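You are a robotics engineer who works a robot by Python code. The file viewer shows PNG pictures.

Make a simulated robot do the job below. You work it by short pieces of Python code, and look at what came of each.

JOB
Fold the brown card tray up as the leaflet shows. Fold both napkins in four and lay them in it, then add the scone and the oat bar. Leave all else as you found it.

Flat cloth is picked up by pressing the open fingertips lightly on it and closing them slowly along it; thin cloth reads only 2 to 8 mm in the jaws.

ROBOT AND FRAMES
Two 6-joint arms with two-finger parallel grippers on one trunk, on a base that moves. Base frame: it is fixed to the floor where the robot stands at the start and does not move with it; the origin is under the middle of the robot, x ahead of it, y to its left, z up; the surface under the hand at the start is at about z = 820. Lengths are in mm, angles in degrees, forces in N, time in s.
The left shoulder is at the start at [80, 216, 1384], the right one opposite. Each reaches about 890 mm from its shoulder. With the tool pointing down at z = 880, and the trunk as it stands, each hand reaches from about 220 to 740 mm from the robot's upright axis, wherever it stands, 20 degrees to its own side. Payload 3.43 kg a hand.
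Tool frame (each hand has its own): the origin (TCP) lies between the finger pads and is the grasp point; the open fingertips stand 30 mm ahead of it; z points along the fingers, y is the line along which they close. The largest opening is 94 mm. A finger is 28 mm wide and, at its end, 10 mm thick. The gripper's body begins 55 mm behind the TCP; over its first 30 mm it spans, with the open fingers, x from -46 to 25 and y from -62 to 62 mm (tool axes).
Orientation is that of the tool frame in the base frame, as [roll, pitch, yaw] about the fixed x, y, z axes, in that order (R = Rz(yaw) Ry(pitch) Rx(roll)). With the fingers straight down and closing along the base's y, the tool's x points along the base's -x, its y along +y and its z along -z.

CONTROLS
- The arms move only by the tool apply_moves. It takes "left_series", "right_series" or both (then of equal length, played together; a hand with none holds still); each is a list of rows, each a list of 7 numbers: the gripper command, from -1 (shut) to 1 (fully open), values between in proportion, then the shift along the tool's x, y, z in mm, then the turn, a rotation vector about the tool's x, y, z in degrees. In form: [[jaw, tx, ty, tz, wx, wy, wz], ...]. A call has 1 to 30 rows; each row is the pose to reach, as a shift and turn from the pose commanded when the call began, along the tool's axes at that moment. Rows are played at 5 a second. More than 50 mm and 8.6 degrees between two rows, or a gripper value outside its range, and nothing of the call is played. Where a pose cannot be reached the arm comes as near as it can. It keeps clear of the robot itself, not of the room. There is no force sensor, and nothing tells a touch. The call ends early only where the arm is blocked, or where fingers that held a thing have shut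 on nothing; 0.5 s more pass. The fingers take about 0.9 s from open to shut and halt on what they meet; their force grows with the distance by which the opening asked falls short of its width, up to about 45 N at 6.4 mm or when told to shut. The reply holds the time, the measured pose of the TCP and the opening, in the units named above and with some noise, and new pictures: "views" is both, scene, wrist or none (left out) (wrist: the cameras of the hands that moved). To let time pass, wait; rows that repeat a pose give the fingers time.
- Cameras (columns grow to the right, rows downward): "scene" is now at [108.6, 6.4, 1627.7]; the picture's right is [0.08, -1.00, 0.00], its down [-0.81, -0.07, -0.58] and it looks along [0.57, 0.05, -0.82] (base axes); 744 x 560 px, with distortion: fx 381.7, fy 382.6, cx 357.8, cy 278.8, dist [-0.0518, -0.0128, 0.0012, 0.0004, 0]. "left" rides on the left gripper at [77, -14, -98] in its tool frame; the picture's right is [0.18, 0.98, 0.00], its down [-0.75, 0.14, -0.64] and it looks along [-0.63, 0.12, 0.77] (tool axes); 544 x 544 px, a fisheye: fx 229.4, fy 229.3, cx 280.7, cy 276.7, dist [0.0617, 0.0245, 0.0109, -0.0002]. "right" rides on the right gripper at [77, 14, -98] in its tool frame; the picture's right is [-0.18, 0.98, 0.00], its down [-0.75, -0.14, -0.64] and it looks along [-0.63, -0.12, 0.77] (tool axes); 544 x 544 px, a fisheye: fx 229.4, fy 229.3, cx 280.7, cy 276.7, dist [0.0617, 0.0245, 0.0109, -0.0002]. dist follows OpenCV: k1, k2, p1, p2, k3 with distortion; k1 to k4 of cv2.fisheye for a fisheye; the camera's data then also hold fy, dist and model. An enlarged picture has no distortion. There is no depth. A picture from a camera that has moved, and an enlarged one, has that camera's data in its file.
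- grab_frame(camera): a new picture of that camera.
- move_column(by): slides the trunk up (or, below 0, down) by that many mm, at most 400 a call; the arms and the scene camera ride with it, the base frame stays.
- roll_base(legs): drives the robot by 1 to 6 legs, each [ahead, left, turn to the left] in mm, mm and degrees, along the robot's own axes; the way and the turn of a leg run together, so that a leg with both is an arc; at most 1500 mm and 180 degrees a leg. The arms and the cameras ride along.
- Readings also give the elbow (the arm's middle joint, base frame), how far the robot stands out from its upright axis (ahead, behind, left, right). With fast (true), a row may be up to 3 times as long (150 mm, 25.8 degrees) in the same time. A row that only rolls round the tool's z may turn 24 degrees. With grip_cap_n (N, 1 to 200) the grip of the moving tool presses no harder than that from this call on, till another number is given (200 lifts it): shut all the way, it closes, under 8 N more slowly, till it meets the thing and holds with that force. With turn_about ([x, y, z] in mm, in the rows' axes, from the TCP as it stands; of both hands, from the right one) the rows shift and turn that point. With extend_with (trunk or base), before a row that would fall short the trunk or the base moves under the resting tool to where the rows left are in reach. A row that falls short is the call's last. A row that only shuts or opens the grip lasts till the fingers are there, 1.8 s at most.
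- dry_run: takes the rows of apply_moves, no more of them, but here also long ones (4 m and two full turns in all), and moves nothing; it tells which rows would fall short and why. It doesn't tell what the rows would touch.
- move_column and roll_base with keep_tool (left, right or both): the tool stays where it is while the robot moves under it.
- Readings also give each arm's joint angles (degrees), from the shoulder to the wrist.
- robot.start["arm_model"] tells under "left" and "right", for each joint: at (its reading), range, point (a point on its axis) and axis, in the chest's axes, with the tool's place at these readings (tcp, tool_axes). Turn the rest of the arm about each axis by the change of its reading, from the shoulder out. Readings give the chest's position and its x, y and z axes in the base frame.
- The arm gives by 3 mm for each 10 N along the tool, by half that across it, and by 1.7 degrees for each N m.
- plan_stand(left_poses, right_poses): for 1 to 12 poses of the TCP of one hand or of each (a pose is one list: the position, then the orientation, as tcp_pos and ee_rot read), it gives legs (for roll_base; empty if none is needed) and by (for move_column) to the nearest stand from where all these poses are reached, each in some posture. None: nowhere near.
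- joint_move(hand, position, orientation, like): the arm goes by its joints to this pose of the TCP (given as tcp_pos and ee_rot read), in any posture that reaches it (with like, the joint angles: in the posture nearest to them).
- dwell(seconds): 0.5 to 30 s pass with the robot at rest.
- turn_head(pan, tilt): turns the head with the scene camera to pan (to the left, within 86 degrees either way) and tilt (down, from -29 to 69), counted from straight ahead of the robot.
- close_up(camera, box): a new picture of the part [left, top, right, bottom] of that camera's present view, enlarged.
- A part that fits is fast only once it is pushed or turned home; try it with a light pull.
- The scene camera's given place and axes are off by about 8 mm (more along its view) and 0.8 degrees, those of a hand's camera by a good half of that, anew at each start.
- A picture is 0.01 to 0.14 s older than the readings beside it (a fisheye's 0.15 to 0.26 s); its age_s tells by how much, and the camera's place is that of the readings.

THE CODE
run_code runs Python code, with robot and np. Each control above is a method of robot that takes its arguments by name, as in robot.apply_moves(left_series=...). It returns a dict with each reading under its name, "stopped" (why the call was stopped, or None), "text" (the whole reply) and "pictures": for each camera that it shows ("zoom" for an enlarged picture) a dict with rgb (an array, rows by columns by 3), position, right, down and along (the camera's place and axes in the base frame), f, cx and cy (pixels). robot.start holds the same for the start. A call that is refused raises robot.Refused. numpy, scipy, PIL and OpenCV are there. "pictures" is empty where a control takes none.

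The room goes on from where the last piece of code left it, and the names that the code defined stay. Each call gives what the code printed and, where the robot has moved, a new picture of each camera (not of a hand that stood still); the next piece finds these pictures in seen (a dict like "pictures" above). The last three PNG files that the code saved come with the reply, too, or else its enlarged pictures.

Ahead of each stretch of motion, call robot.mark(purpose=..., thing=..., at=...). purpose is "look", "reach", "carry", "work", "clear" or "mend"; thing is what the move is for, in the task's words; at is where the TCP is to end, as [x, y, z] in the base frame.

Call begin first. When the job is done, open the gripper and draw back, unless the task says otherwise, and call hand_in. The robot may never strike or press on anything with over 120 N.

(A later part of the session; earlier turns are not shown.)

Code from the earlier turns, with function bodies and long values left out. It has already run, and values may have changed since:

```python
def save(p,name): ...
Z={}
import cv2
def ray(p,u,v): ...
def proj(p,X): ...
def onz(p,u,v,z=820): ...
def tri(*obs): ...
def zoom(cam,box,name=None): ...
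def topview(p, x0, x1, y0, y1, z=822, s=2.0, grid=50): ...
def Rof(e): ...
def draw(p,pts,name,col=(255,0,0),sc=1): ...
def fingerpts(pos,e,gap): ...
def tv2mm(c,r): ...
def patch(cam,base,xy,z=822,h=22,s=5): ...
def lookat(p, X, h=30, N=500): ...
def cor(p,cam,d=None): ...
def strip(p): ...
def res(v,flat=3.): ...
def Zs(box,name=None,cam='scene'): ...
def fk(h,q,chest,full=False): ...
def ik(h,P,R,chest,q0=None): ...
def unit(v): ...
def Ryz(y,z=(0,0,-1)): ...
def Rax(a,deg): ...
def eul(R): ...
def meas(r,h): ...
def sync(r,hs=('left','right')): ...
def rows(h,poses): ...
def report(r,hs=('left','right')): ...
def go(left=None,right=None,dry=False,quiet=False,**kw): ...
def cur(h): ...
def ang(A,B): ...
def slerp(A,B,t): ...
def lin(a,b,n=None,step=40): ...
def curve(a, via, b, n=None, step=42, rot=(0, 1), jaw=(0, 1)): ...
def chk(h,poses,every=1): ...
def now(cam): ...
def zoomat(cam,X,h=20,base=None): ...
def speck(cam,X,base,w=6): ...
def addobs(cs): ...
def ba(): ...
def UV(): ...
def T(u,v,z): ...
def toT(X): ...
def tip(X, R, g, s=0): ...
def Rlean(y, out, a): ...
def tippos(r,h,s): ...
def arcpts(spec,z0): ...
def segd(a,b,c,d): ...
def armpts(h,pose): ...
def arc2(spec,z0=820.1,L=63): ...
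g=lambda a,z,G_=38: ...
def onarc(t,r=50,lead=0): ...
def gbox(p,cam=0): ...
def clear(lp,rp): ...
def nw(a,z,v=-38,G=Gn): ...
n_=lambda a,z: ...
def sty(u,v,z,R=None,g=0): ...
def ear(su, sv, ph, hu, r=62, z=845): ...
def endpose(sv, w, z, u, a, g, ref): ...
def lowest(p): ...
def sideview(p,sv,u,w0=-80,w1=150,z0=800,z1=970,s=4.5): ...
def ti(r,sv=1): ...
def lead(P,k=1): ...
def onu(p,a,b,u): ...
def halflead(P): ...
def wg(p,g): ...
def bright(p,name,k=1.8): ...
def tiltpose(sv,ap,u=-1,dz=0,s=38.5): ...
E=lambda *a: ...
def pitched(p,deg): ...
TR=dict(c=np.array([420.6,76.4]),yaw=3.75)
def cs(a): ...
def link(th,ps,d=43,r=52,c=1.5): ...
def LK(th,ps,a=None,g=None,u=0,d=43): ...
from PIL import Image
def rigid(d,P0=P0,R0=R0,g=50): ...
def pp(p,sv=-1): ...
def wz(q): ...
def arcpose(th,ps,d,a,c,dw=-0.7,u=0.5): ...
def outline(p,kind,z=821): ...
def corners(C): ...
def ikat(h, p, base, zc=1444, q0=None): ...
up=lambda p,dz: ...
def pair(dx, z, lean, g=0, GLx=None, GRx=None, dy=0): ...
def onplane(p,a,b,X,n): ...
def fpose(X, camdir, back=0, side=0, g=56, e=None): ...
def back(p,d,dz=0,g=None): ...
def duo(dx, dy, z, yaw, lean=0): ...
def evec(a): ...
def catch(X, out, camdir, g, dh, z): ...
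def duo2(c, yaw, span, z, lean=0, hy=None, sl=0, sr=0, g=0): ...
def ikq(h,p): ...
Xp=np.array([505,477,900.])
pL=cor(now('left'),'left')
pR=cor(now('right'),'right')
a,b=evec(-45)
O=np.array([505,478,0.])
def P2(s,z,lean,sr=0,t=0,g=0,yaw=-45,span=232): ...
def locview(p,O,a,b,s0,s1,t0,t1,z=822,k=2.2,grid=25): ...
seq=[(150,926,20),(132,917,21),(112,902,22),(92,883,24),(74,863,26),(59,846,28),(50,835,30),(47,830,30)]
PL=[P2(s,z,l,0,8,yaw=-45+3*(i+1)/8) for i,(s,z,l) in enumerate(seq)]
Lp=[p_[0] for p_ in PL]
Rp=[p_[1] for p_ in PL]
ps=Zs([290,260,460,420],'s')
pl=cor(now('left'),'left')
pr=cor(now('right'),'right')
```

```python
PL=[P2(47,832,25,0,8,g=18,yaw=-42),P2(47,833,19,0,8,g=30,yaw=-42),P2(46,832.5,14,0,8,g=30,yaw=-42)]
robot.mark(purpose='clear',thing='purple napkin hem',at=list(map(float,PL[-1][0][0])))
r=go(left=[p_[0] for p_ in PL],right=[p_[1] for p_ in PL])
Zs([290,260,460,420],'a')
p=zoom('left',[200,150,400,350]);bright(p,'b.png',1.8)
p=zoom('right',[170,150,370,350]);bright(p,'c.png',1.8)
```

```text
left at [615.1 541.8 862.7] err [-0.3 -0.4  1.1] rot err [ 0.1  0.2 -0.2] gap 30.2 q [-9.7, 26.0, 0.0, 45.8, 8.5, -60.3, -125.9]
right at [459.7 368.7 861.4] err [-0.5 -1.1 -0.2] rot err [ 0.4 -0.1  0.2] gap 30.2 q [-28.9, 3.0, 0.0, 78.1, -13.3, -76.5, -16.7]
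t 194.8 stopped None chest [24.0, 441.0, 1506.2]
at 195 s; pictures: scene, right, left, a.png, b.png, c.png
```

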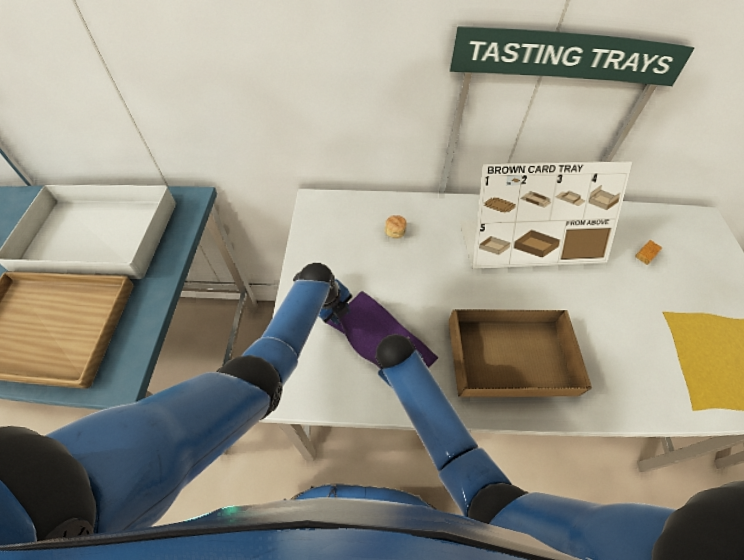

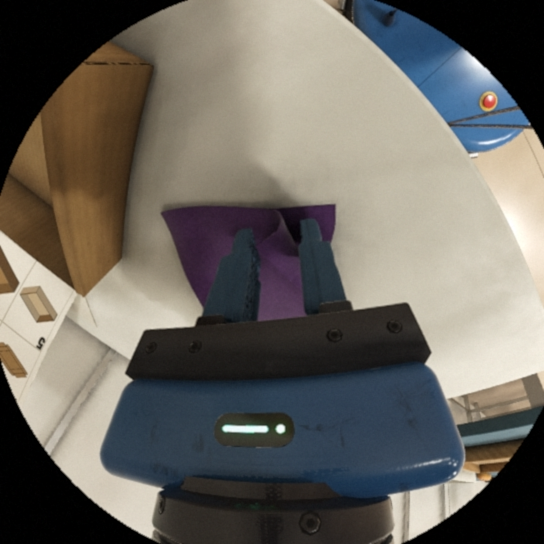

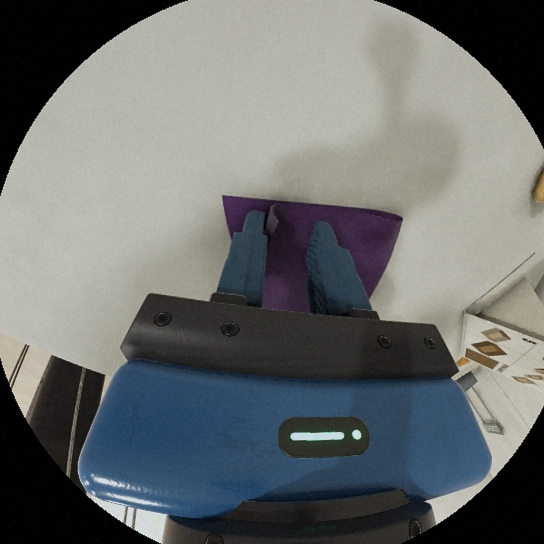

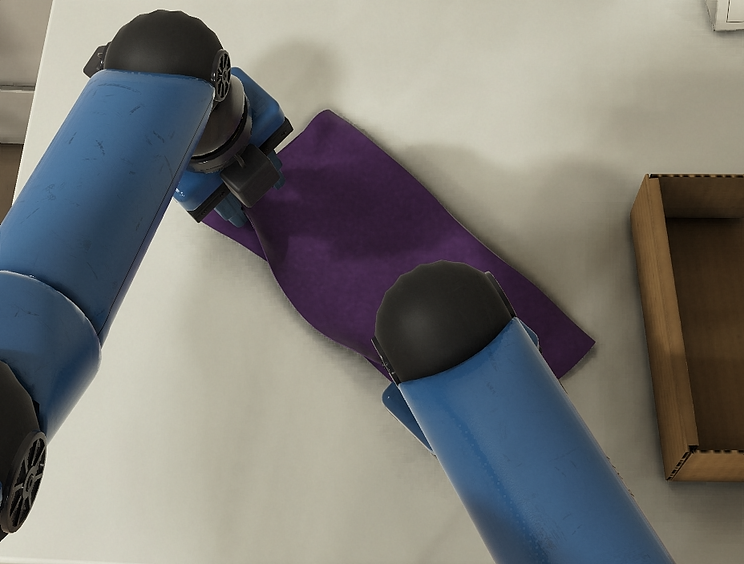

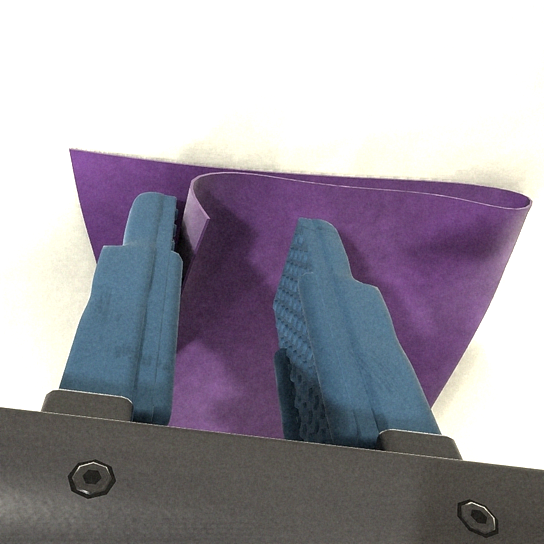

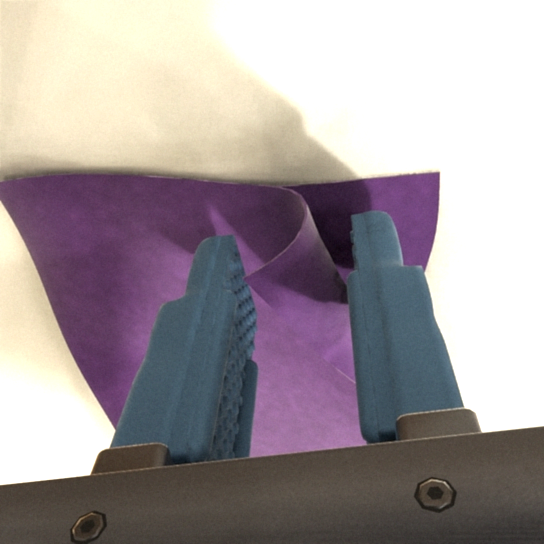

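```python
p=Zs([440,295,605,410],'t')
Image.fromarray(topview(p,400,680,-100,280,885,2.6,25)).save('a.png')
def W(s,t,z=0): return O+a*s+b*t+np.array([0,0,z])
def catch2(X,out,camdir,g,dh,z,lean=0):
    # as catch, with the wrist leaning toward camdir by lean; X is the fingertip centre
    p_=catch(X,out,camdir,g,dh,z);Xt=p_[0]+p_[1]@[0,0,30]
    R=Rax(np.cross([0,0,1.],camdir),lean)@p_[1]
    return tip(Xt+[0,0,12.5*np.sin(np.radians(lean))],R,g)
gl=catch2(W(44,-104),-b,-a,64,1.7,818,0);gr=catch2(W(126,-104),-b,a,64,1.7,818,14)
print(gr[1][:,2],clear(gl,gr),ikq('left',gl),ikq('right',gr))
G=gbox(gr,14);print(G[G[:,1]<250][:,2].min(),G[G[:,2]<895][:,1].min())
```

```text
[-0.2  0.2 -1. ] {'axes': 112, 'grip': 9, 'ik': (0.0, 0.0)} (array([-38.9,  20.8,   0. ,  52.5,  -1.4, -73.1,  -5.7]), 0.0) (array([  -5.8,   21. ,    0. ,   51.4,   11.8,  -80.5, -131.8]), 0.0)
893.9426308148736 237.86586116445085
at 195 s; pictures: t.png, a.png
```

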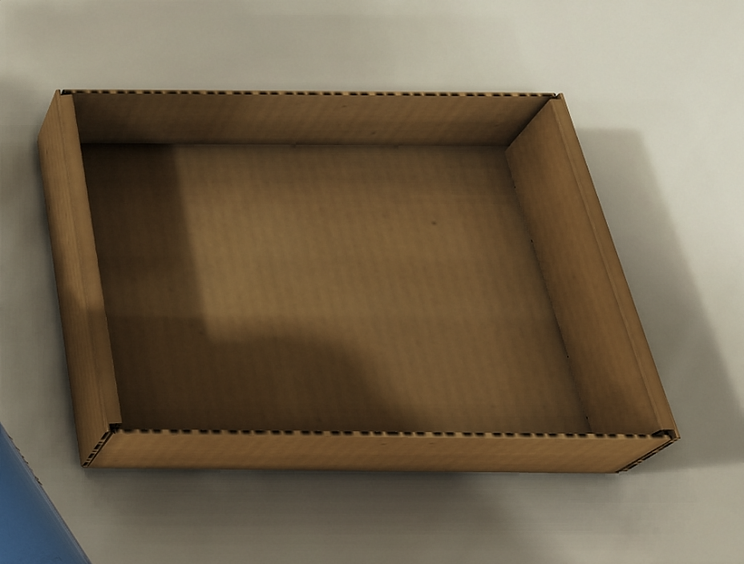

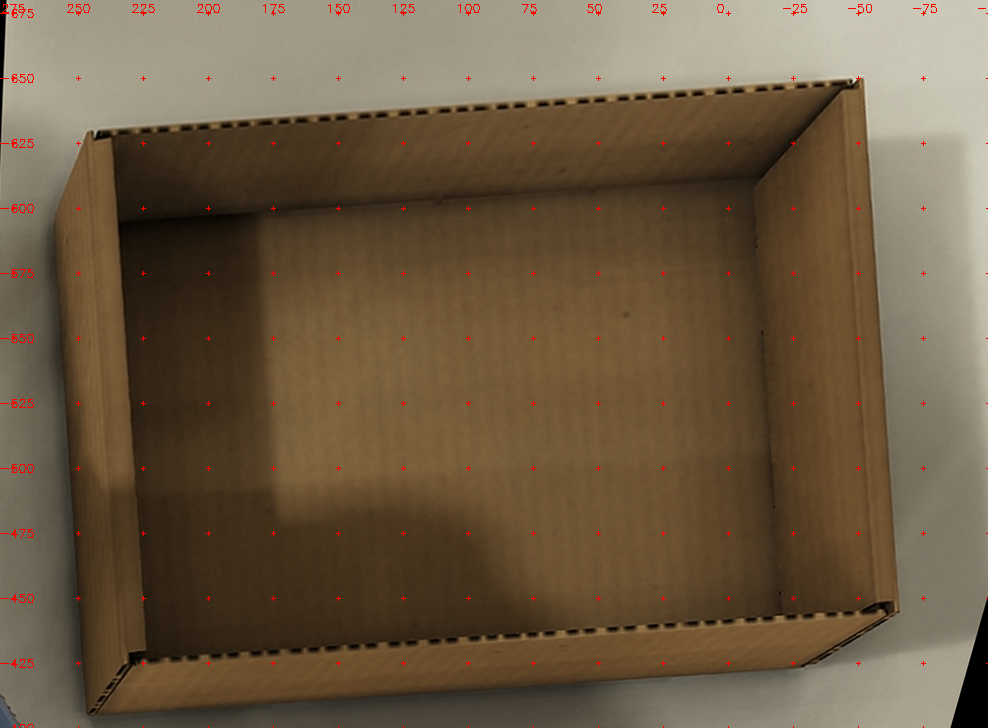

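```python
TR['c']=np.array([537.3,90.]);TR['yaw']=3.9;U,V=UV()
gl=catch2(W(43,-104),-b,-a,64,1.7,818,0);gr=catch2(W(128,-104),-b,a,64,1.7,818,16)
Lc=cur('left');Rc=cur('right')
sh=lambda p_,d,g=None:(p_[0]+np.array(d),p_[1],p_[2] if g is None else g)
L0=[sh(Lc,-8*a+[0,0,4]),sh(Lc,-18*a+[0,0,15])];R0=[sh(Rc,-8*a+[0,0,2]),sh(Rc,-18*a+[0,0,13])]
Lp=L0+curve(L0[-1],[L0[-1][0]+[0,0,32]-6*a,up(gl,55)[0]+70*b-20*a],up(gl,28),12,rot=(0,1),jaw=(.1,.8))
Rp=R0+curve(R0[-1],[R0[-1][0]+[0,0,36]-6*a,up(gr,50)[0]],up(gr,28),12,rot=(0,1),jaw=(.1,.8))
chk('left',Lp);chk('right',Rp)
for p1,p2 in zip(Lp,Rp):
    G=gbox(p2,14);m=G[:,1]<250
    print(clear(p1,p2),round(gbox(p1,-14)[:,2].min()),round(G[:,2].min()),round(G[m][:,2].min()) if m.any() else None)
```

```text
left n 14 worst 0.0 min [ -38.9   13.     0.    49.4   -2.5  -81.  -126.3] max [ -8.4  24.    0.   73.7   8.6 -61.9  -5.8]
right n 14 worst 0.0 min [ -31.8   -0.2    0.    57.9  -13.6  -87.9 -131.6] max [ -4.9  20.1   0.   89.9  13.1 -77.5 -14.2]
{'axes': 202, 'grip': 136, 'ik': (0.0, 0.0)} 830 828 None
{'axes': 198, 'grip': 136, 'ik': (0.0, 0.0)} 841 839 None
{'axes': 204, 'grip': 135, 'ik': (0.0, 0.0)} 854 847 None
{'axes': 202, 'grip': 122, 'ik': (0.0, 0.0)} 866 858 None
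{'axes': 194, 'grip': 98, 'ik': (0.0, 0.0)} 870 868 None
{'axes': 185, 'grip': 76, 'ik': (0.0, 0.0)} 871 872 None
{'axes': 165, 'grip': 55, 'ik': (0.0, 0.0)} 871 873 None
{'axes': 147, 'grip': 39, 'ik': (0.0, 0.0)} 870 872 975
{'axes': 133, 'grip': 28, 'ik': (0.0, 0.0)} 868 871 972
{'axes': 125, 'grip': 21, 'ik': (0.0, 0.0)} 865 869 967
{'axes': 123, 'grip': 19, 'ik': (0.0, 0.0)} 861 867 961
{'axes': 124, 'grip': 21, 'ik': (0.0, 0.0)} 855 862 940
{'axes': 123, 'grip': 19, 'ik': (0.0, 0.0)} 850 854 930
{'axes': 117, 'grip': 16, 'ik': (0.0, 0.0)} 846 845 917
at 195 s; pictures: none, as the robot has not moved
```

```python
robot.mark(purpose='reach',thing='purple napkin, short end of the half-folded strip',at=list(map(float,gl[0])))
r=go(left=Lp,right=Rp)
ps=Zs([290,260,460,420],'s');pl=cor(now('left'),'left');pr=cor(now('right'),'right')
Image.fromarray(np.vstack([locview(q_,O,a,b,-30,190,-170,190) for q_ in(ps,pl,pr)])).save('a.png')
```

```text
left at [461.6 372.8 876.5] err [ 0.2 -0.8 -0.3] rot err [0.3 0.1 0.1] gap 64.3 q [-39.1, 18.6, 0.0, 61.2, -1.6, -79.9, -5.5]
right at [527.3 306.1 879.2] err [-0.  -1.5  0.1] rot err [0.4 0.  0.2] gap 64.3 q [-4.6, 19.9, 0.0, 58.1, 13.3, -87.7, -132.2]
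t 198.7 stopped None chest [24.4, 440.5, 1506.2]
at 199 s; pictures: scene, right, left, s.png, a.png
```

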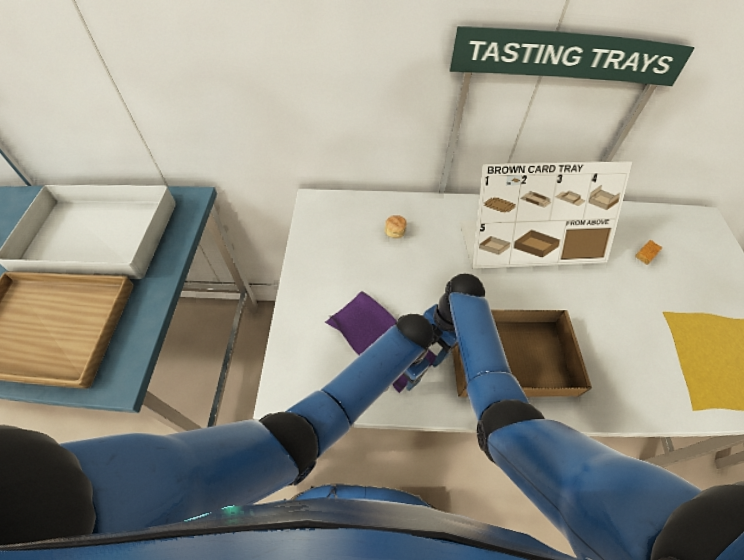

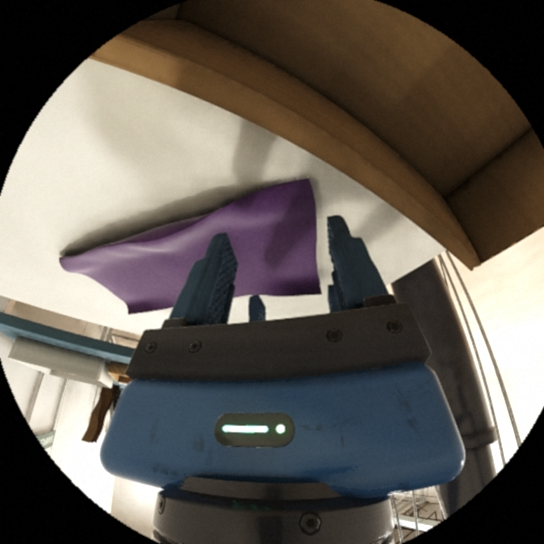

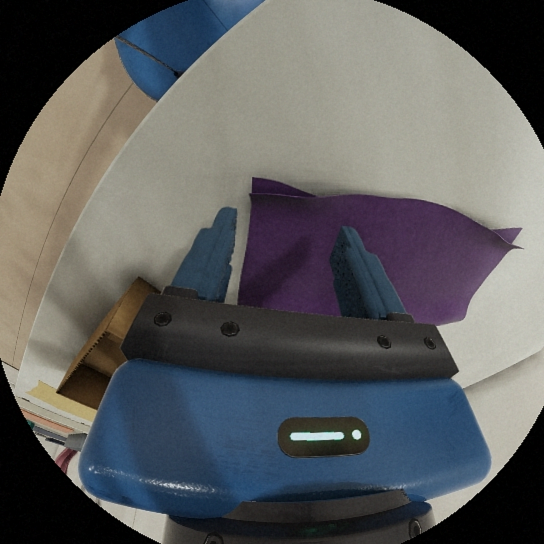

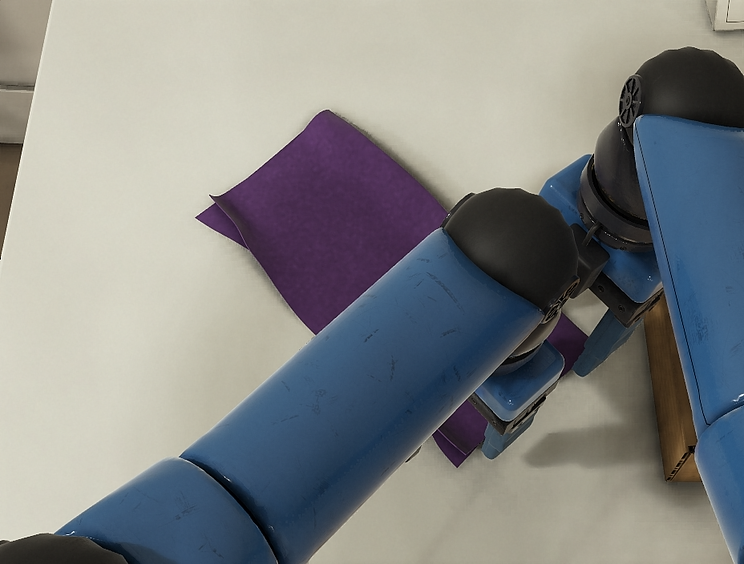

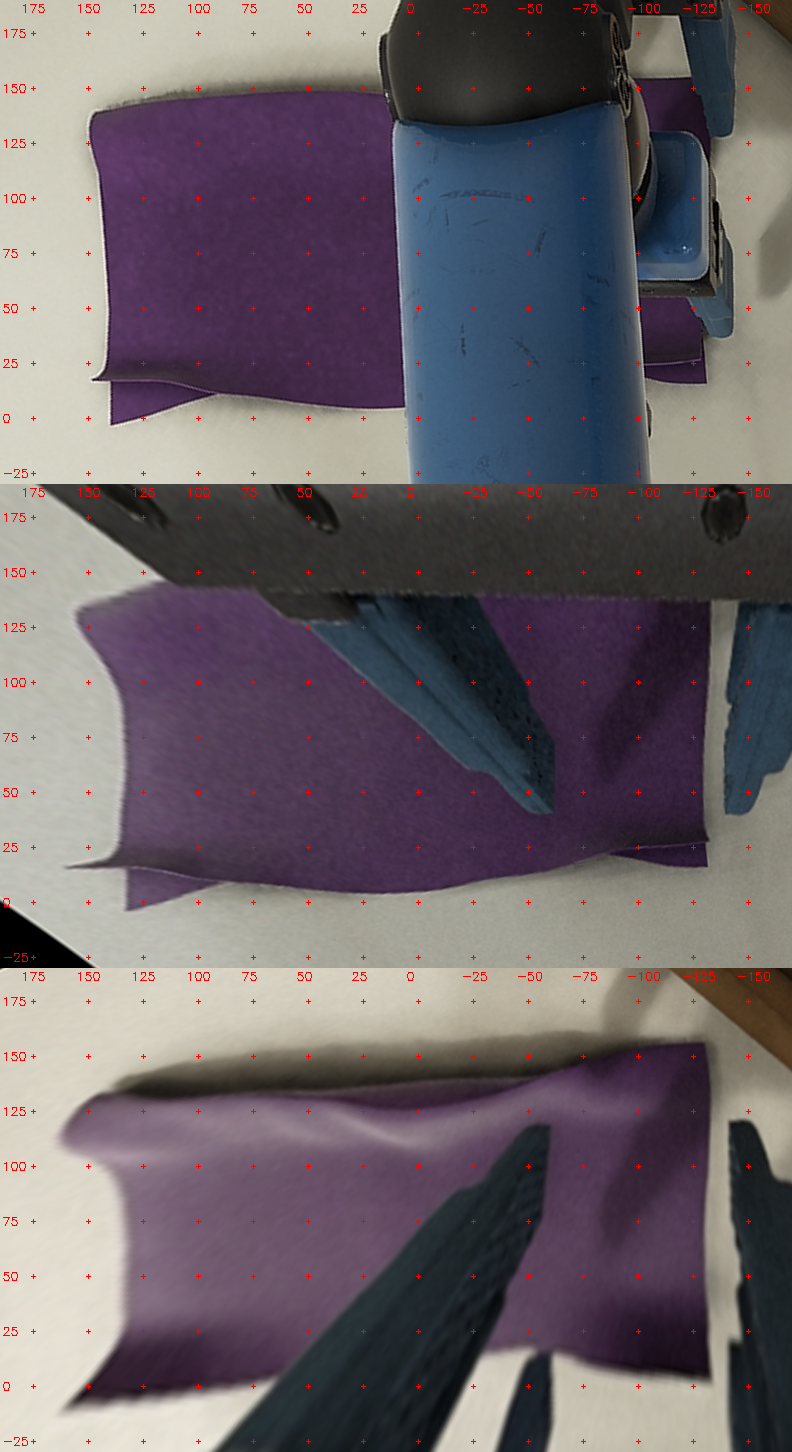

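```python
XL=W(42,-103);XR=W(128,-103)
gl=catch2(XL,-b,-a,64,1.7,818,0);gr=catch2(XR,-b,a,64,1.7,818.5,16)
r=go(left=[up(gl,14),up(gl,5),gl],right=[up(gr,14),up(gr,5),gr])
p=zoom('left',[170,110,410,350]);bright(p,'b.png',1.8)
p=zoom('right',[150,110,390,350]);bright(p,'c.png',1.6)
```

```text
left at [461.  374.1 851.1] err [-0.4 -0.9  2.3] rot err [ 0.3  0.  -0.1] gap 64.1 q [-38.9, 20.4, 0.0, 53.4, -1.5, -73.9, -5.7]
right at [527.9 306.5 853.6] err [-0.1 -1.8  2. ] rot err [ 0.1 -0.1  0.1] gap 64.3 q [-4.7, 22.5, 0.0, 49.0, 13.3, -81.3, -133.5]
t 199.6 stopped None chest [23.0, 440.9, 1506.5]
at 200 s; pictures: scene, right, left, b.png, c.png
```

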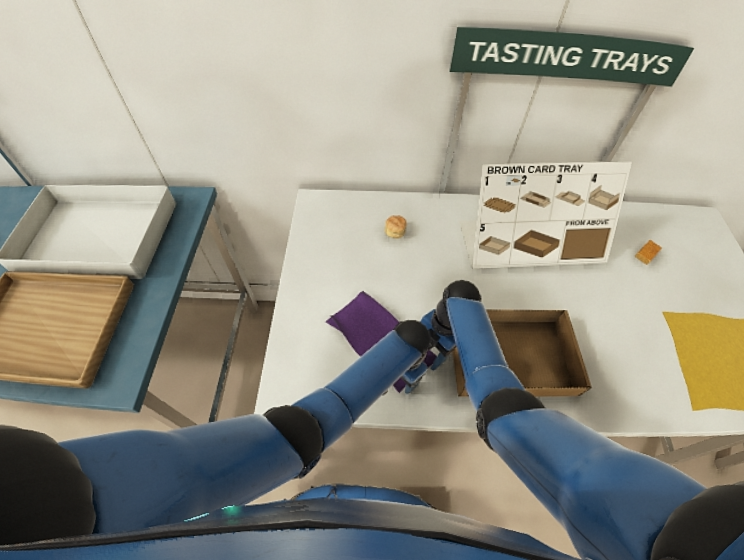

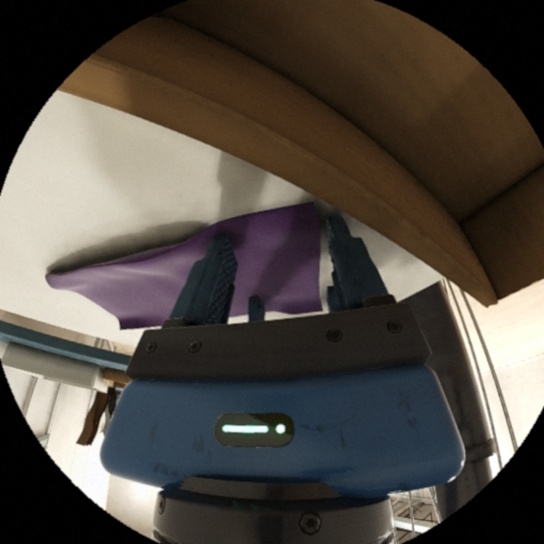

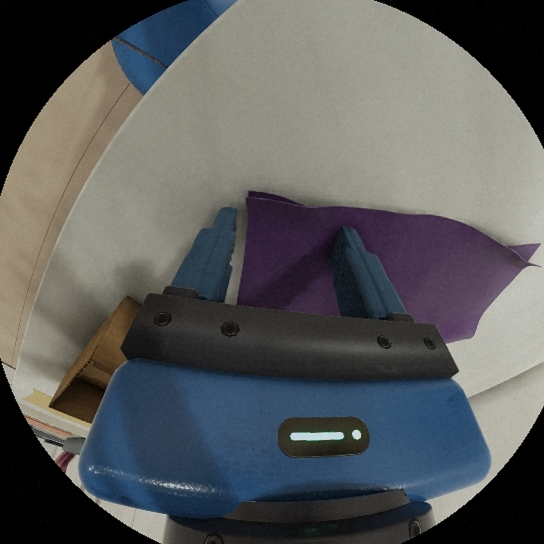

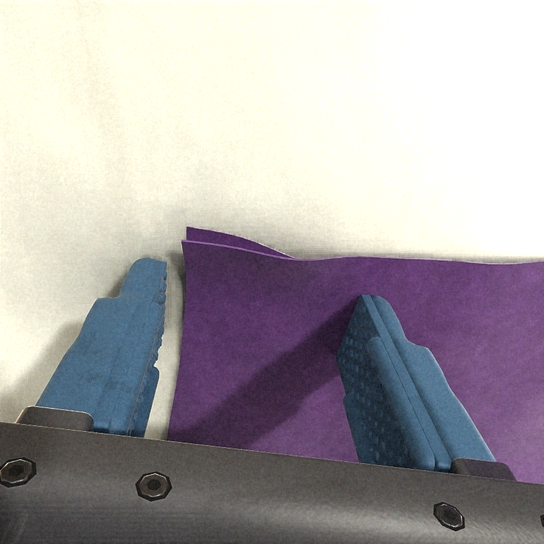

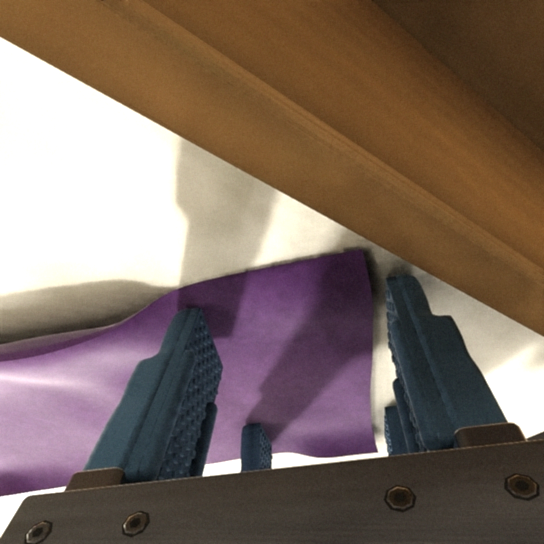

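```python
gs=[58,52,46,40,34,28,22,16,8,0,0]
prev=[64]+gs
Lp=[wg(catch2(XL+b*1.5*min(i+1,10),-b,-a,g0,1.7,818,0),g) for i,(g0,g) in enumerate(zip(prev,gs))]
Rp=[wg(catch2(XR+b*1.5*min(i+1,10),-b,a,g0,1.7,818.5,16),g) for i,(g0,g) in enumerate(zip(prev,gs))]
robot.mark(purpose='work',thing='purple napkin, catch both layers at the short end',at=list(map(float,Lp[-1][0])))
r=go(left=Lp,right=Rp)
p=zoom('left',[220,140,370,290]);bright(p,'b.png',2.2)
p=zoom('right',[200,150,350,300]);bright(p,'c.png',1.8)
```

```text
left at [470.4 382.4 851.7] err [-0.8 -2.4  3.5] rot err [-0.1 -0.1 -0.2] gap 3.1 q [-38.2, 20.6, 0.0, 53.2, -3.6, -73.3, -6.0]
right at [537.2 316.2 853.7] err [-0.6 -1.9  2.7] rot err [ 0.2 -0.   0.3] gap 7.0 q [-5.2, 24.0, 0.0, 46.6, 14.9, -78.7, -133.5]
t 202.2 stopped None chest [21.6, 440.7, 1506.3]
at 202 s; pictures: scene, right, left, b.png, c.png
```

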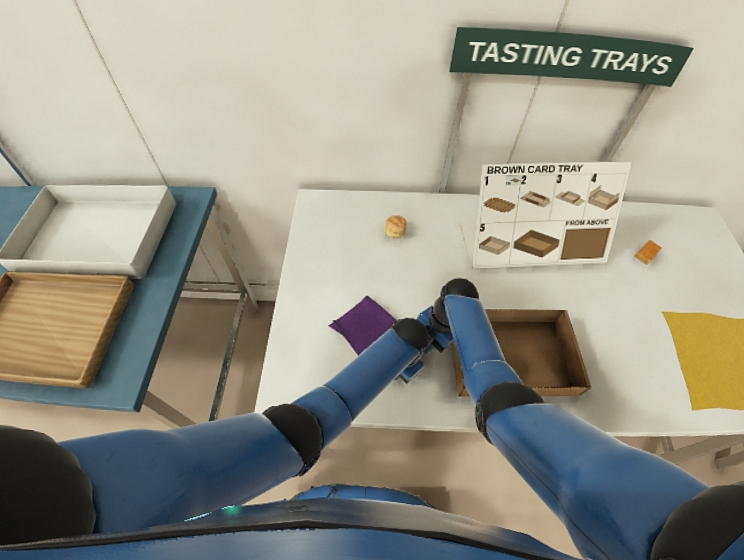

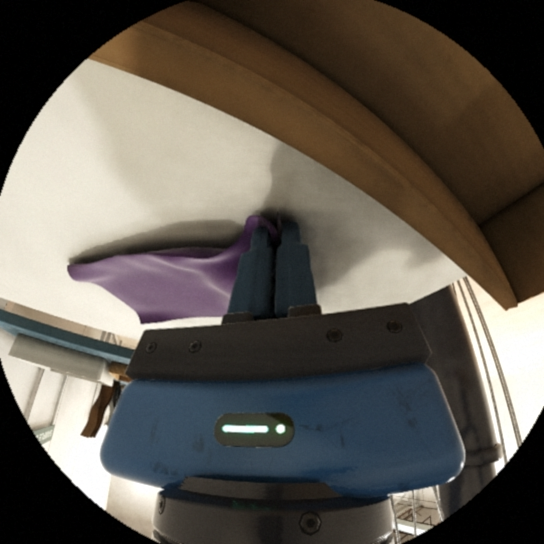

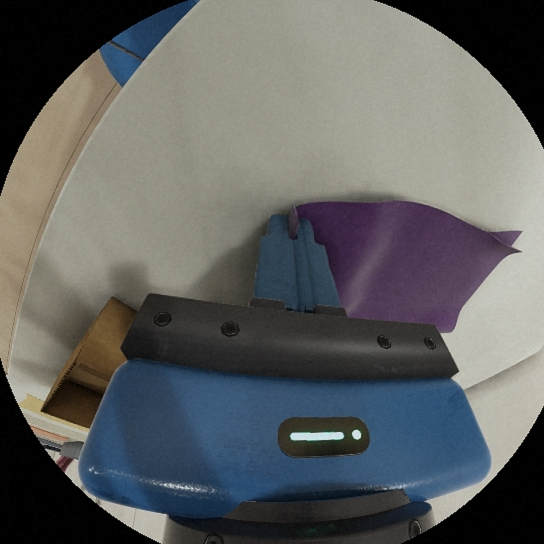

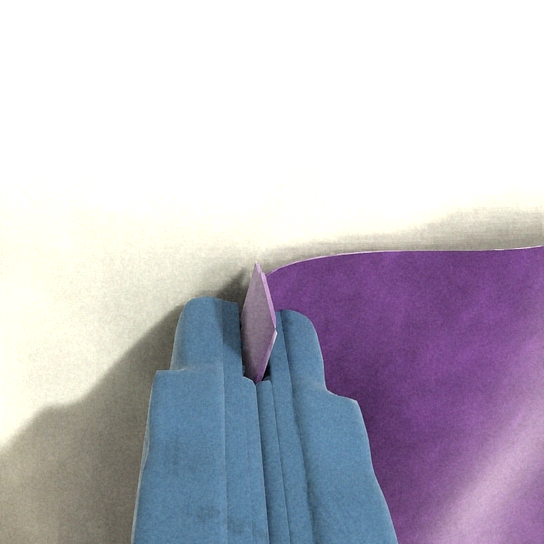

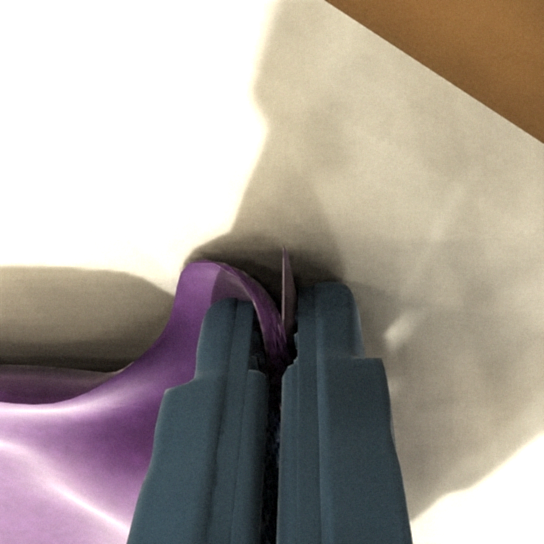

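```python
BL=cur('left');BR=cur('right')
tp=lambda p_:p_[0]+p_[1]@[0,0,30]
C0=(tp(BL)+tp(BR))/2;C0[2]=tp(BL)[2];print(C0,tp(BL),tp(BR))
AX=unit(np.r_[(tp(BL)-tp(BR))[:2],0]);print(AX)
def pr2(X,yaw,lean=0,g=0):
    # rigid move of both hands: midpoint to X, turned by yaw from the grasp, fingers pointing forward by lean
    Rr=Rax([0,0,1.],yaw)@Rax(AX,-lean)
    return [(np.array(X,float)+Rr@(p_[0]-C0),Rr@p_[1],g) for p_ in(BL,BR)]
YW=3.9-45
X1=np.array([585,441,1128.])
N=12;PL=[]
zs=[826,842,866,897,931,966,1001,1035,1066,1093,1114,1128]
for i,z in enumerate(zs):
    t=(z-821)/(1128-821);tt=(i+1)/N
    X=np.r_[C0[:2]*(1-t)+X1[:2]*t,z]
    PL.append(pr2(X,YW*np.clip((tt-.15)/.85,0,1),26*np.clip((tt-.2)/.8,0,1)))
Lp=[p_[0] for p_ in PL];Rp=[p_[1] for p_ in PL]
chk('left',Lp);chk('right',Rp)
print([clear(*p_) for p_ in PL[::2]+PL[-1:]]);print(PL[-1][0][1][:,2],PL[-1][1][1][:,2])
```

```text
[502.9 355.7 818.3] [472.5 386.1 818.3] [533.3 325.3 822.2]
[-0.7  0.7  0. ]
left n 12 worst 0.0 min [ -37.6   14.8    0.    54.4  -15.8 -103.2  -66. ] max [-26.2  20.2   0.  112.   -3.4 -74.4  -6.4]
right n 12 worst 0.0 min [ -15.    13.     0.    47.5   10.4  -97.9 -132.6] max [ -5.6  24.    0.  114.9  20.  -79.5 -78.1]
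[{'axes': 122, 'grip': 16, 'ik': (0.0, 0.0)}, {'axes': 122, 'grip': 16, 'ik': (0.0, 0.0)}, {'axes': 122, 'grip': 16, 'ik': (0.0, 0.0)}, {'axes': 122, 'grip': 16, 'ik': (0.0, 0.0)}, {'axes': 122, 'grip': 16, 'ik': (0.0, 0.0)}, {'axes': 122, 'grip': 16, 'ik': (0.0, 0.0)}, {'axes': 122, 'grip': 16, 'ik': (0.0, 0.0)}]
[ 0.5  0.  -0.9] [ 0.5  0.3 -0.8]
at 202 s; pictures: none, as the robot has not moved
```

```python
robot.mark(purpose='carry',thing='purple napkin, half folded, to the tray',at=list(map(float,Lp[-1][0])))
r=go(left=Lp[:3],right=Rp[:3])
p=zoom('left',[220,100,450,330]);bright(p,'b.png',2.0)
p=zoom('right',[130,110,360,340]);bright(p,'c.png',1.6)
```

```text
left at [484.5 398.3 896.4] err [-0.6 -1.   0.5] rot err [ 0.1 -0.1  0. ] gap 3.1 q [-36.4, 17.4, 0.0, 66.5, -5.1, -82.7, -12.8]
right at [545.2 325.8 898.7] err [-0.7 -1.4  0. ] rot err [0.2 0.  0.2] gap 3.1 q [-5.6, 19.9, 0.0, 61.6, 16.3, -86.8, -126.3]
t 203.7 stopped None chest [23.6, 440.8, 1506.2]
at 204 s; pictures: scene, right, left, b.png, c.png
```

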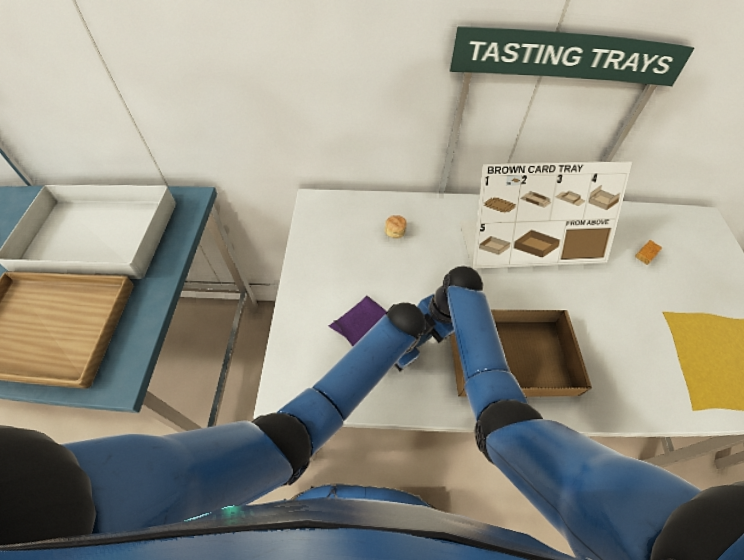

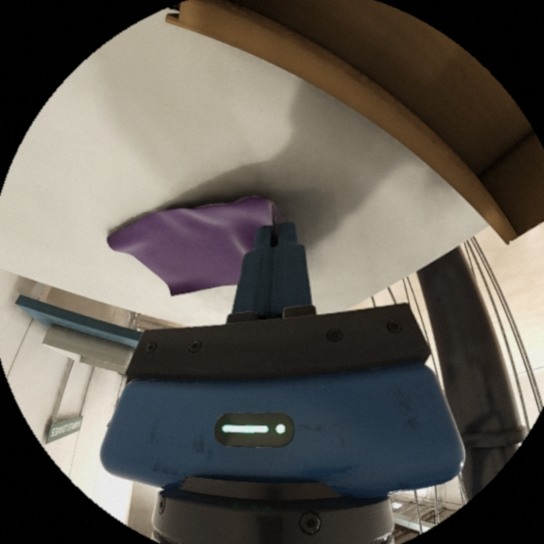

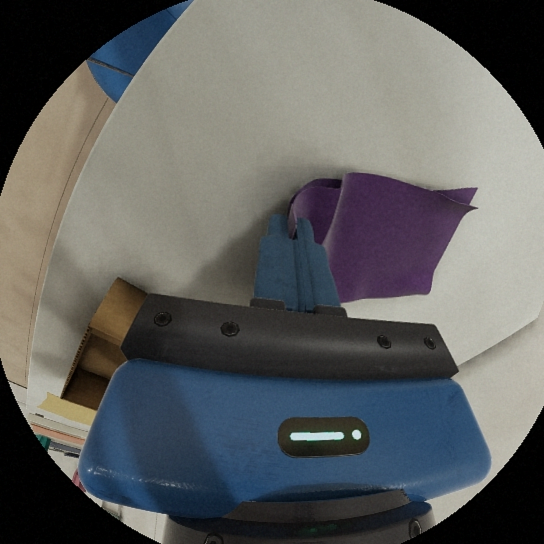

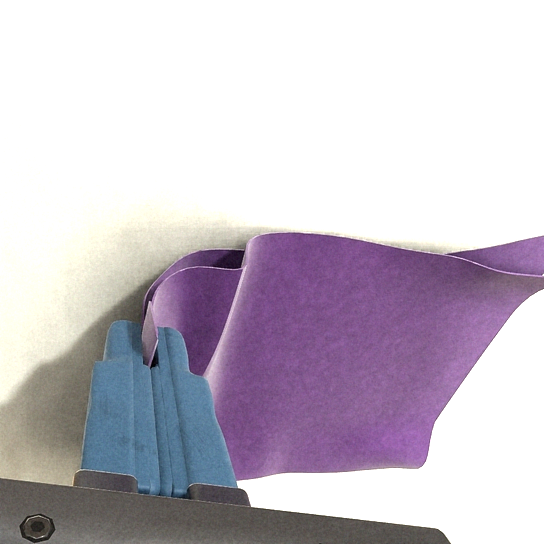

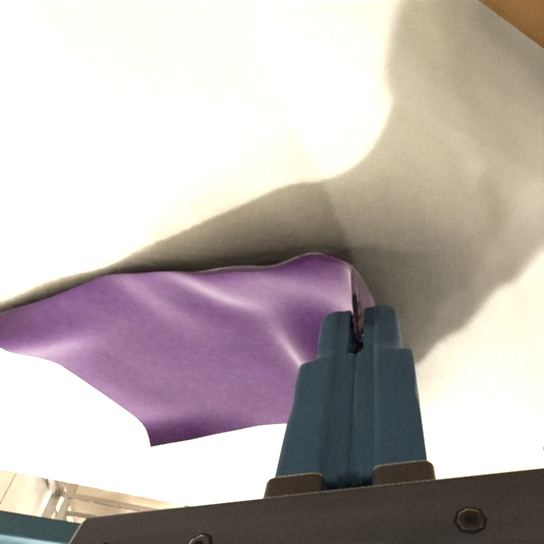

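```python
r=go(left=Lp[3:],right=Rp[3:])
pl=cor(zoom('left',[150,110,330,290]),'left');bright(pl,'b.png',1.6)
pr=cor(zoom('right',[220,110,400,290]),'right');bright(pr,'c.png',1.4)
Zs([310,240,450,380],'a')
```

```text
left at [ 566.4  482.4 1155.1] err [-0.9 -0.5  1. ] rot err [ 0. -0. -0.] gap 2.9 q [-26.6, 15.5, 0.0, 112.6, -14.8, -101.8, -65.9]
right at [ 572.2  388.3 1157.6] err [-0.3 -0.5  1. ] rot err [ 0.2 -0.2 -0. ] gap 2.9 q [-14.9, 12.7, 0.0, 115.6, 10.5, -96.1, -78.1]
t 205.9 stopped None chest [23.5, 441.3, 1506.2]
at 207 s; pictures: scene, right, left, b.png, c.png, a.png
```

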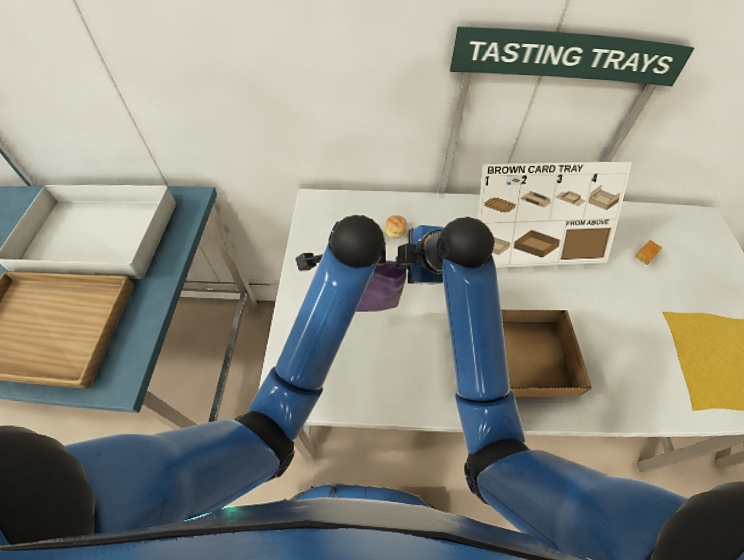

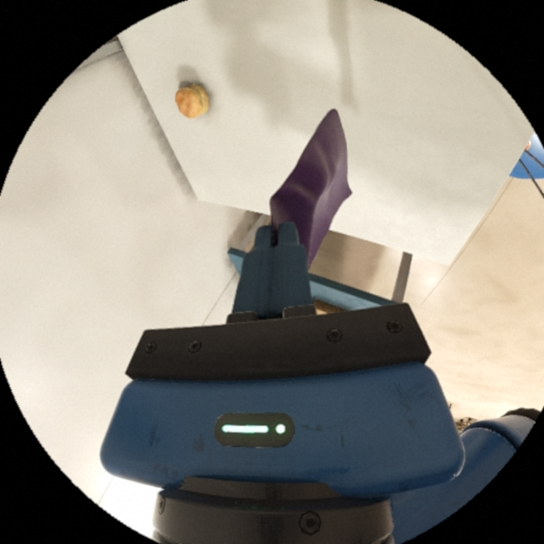

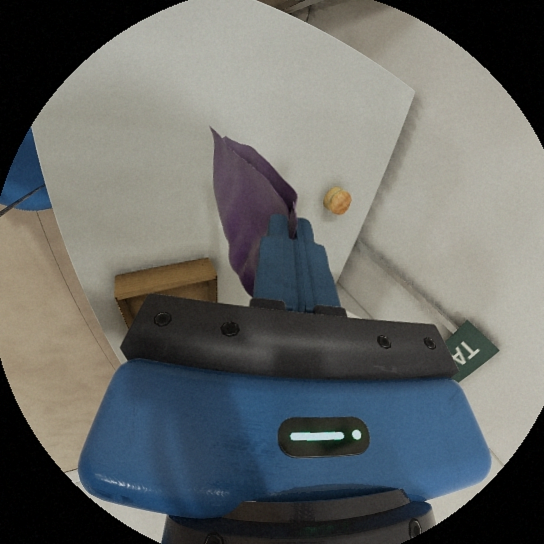

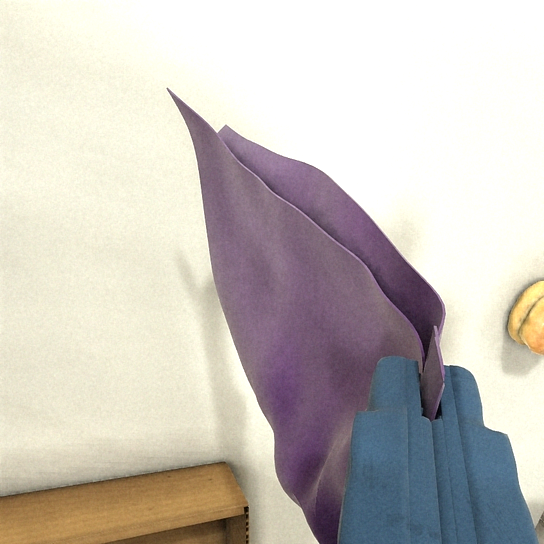

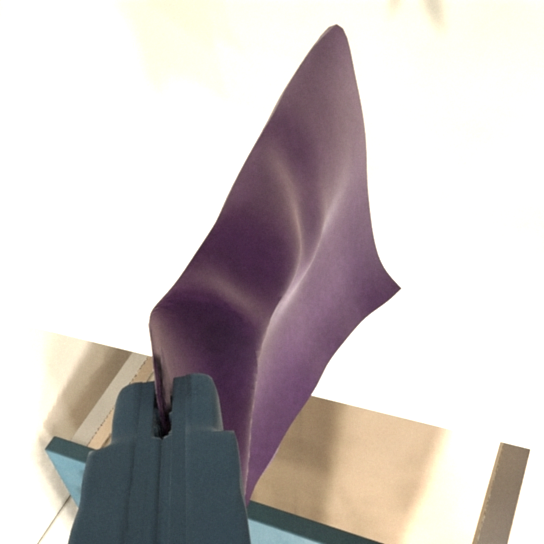

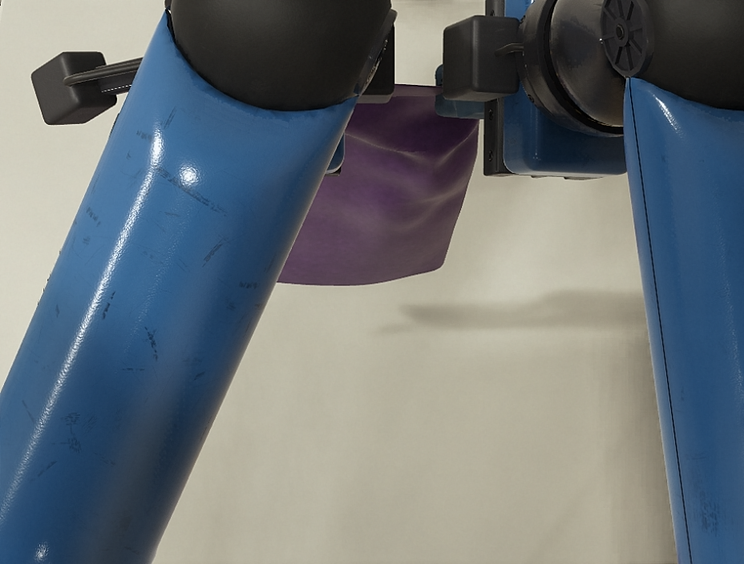

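```python
ps=Z['a']
print(tri((pr,337,26),(ps,442,266)),tri((pl,167,88),(pr,401,289)))
o,d=ray(pl,226,126)
for z in(885,895,905): print(o+d*(z-o[2])/d[2])
print(tp(cur('left')),tp(cur('right')))
```

```text
(array([619.2, 389. , 900.6]), [0.8, 0.8]) (array([567.4, 521.6, 893.9]), [3.0, 3.0])
[601.3 511.  885. ]
[598.3 512.1 895. ]
[595.4 513.1 905. ]
[ 582.1  483.9 1128. ] [ 586.2  398.  1131.5]
at 207 s; pictures: none, as the robot has not moved
```

```python
robot.mark(purpose='carry',thing='purple napkin, half folded, to the tray',at=[580.,190.,1155.])
r=robot.roll_base(legs=[[14,-292,0]]);sync(r);report(r);print(r['robot x, y, heading'] if 'robot x, y, heading' in r else r['text'])
pl=cor(zoom('left',[110,70,350,310]),'left');bright(pl,'b.png',1.6)
pr=cor(zoom('right',[200,60,440,300]),'right');bright(pr,'c.png',1.4)
Zs([290,240,460,390],'a')
```

```text
left at [ 581.3  192.  1154.4] err [0. 0. 0.] rot err [0. 0. 0.] gap 2.9 q [-26.6, 15.5, 0.0, 112.4, -14.8, -101.7, -65.8]
right at [ 586.6   97.9 1156.8] err [0. 0. 0.] rot err [0. 0. 0.] gap 2.9 q [-14.8, 12.7, 0.0, 115.5, 10.6, -96.2, -78.3]
t 209.1 stopped None chest [38.0, 151.8, 1506.2]
[37.1, 151.3, -0.1]
at 209 s; pictures: scene, right, left, b.png, c.png, a.png
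```

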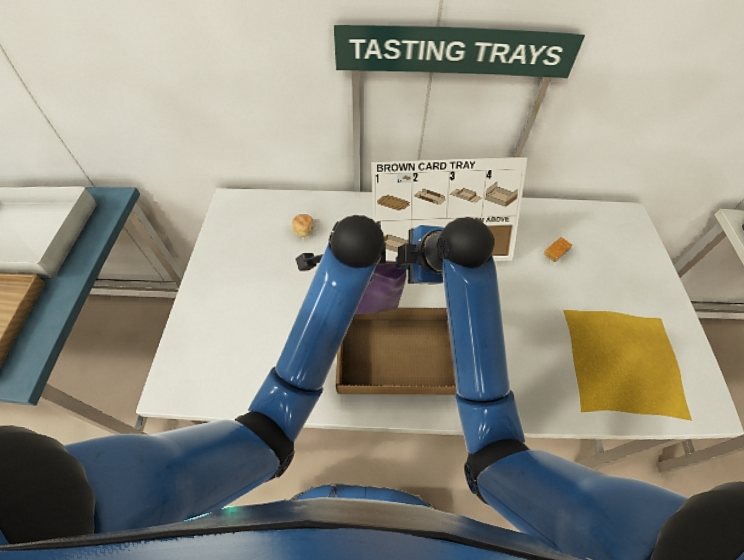

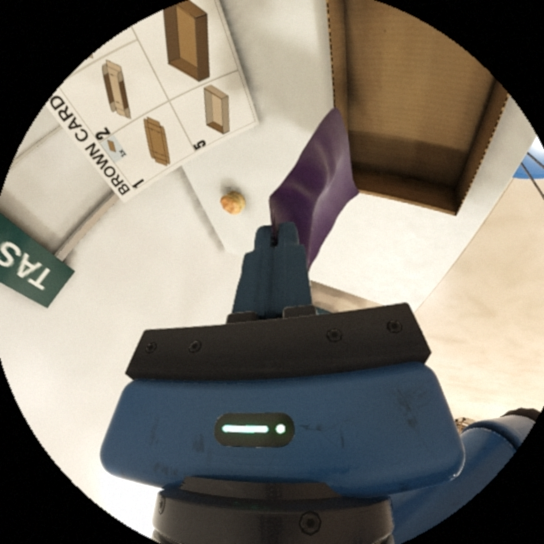

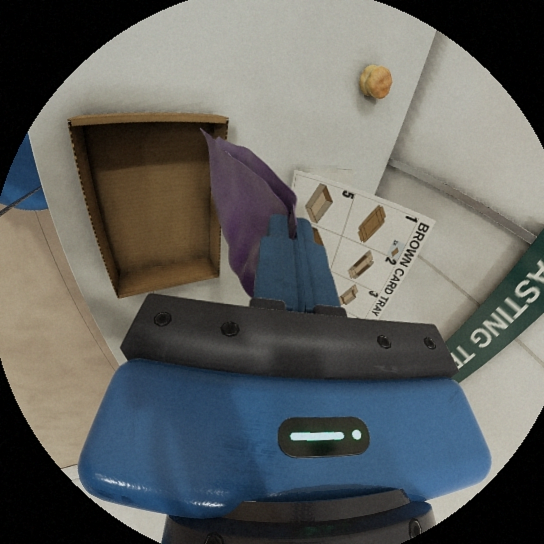

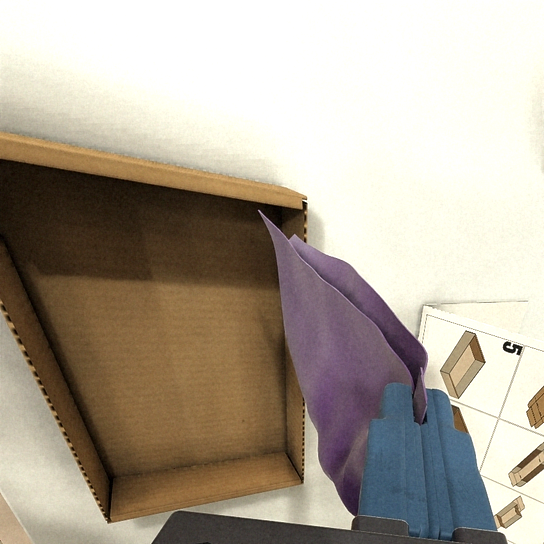

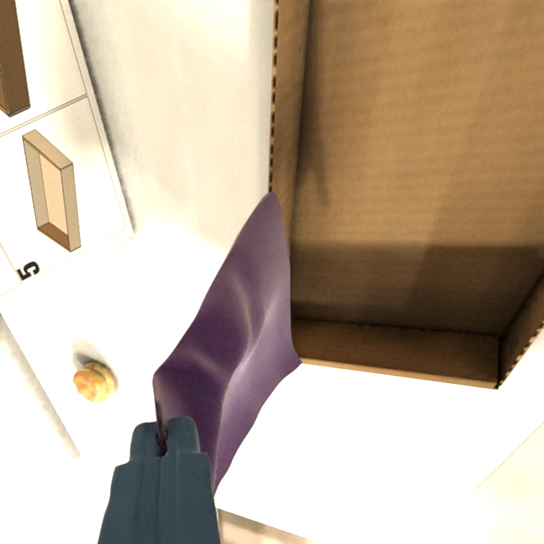

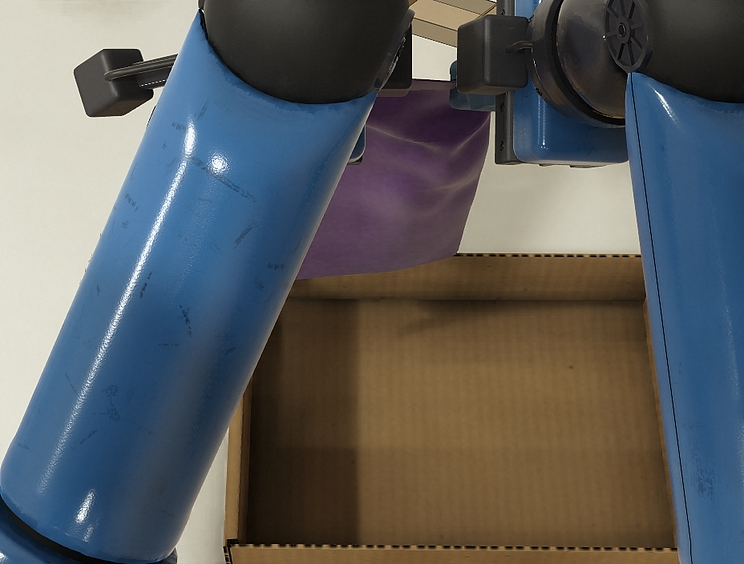

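```python
ps=Z['a']
print([toT(onz(ps,u_,v_,z)) for u_,v_,z in[(600,256,883),(600,298,822.9),(600,548,883),(228,500,885)]])
print(toT(tp(cur('left'))),toT(tp(cur('right'))))
def LT(u,z,dy,lean,v=55,g=0): return pr2(T(u,v,z),YW+dy,lean,g)
seq=[(60,1122,-5,25),(54,1100,-10,23),(55,1076,-12,21),(54,1059,-12,20),(42,1047,-11,19),(22,1033,-9,17),(0,1016,-6,15),(-22,996,-3,13),(-44,973,-1,11),(-62,950,0,10),(-74,933,0,9),(-78,926,0,9)]
PL=[LT(*x) for x in seq]
Lp=[p_[0] for p_ in PL];Rp=[p_[1] for p_ in PL]
chk('left',Lp);chk('right',Rp);print(toT(tp(Lp[0])),toT(tp(Lp[-1])),toT(tp(Rp[-1])),clear(*PL[-1]))
```

```text
[array([ 101.5, -100.7,  883. ]), array([ 101. , -110.3,  822.9]), array([-101.8,  -79.9,  883. ]), array([-74.4, 147.1, 885. ])]
[  65.6   98.8 1128.3] [  64.    12.8 1131.7]
left n 12 worst 0.0 min [ -33.4   -2.5    0.   101.4  -11.6 -100.8  -77.1] max [-23.   14.8   0.  112.5  -6.  -89.  -53.2]
right n 12 worst 0.0 min [-18.4  -7.3   0.  105.4   4.  -96.1 -77.1] max [-16.5  11.1   0.  116.8  12.8 -82.2 -64.8]
[  63.7   97.8 1122. ] [-78.  98. 926.] [-78.6  12.  929.9] {'axes': 122, 'grip': 16, 'ik': (0.0, 0.0)}
at 209 s; pictures: none, as the robot has not moved
```

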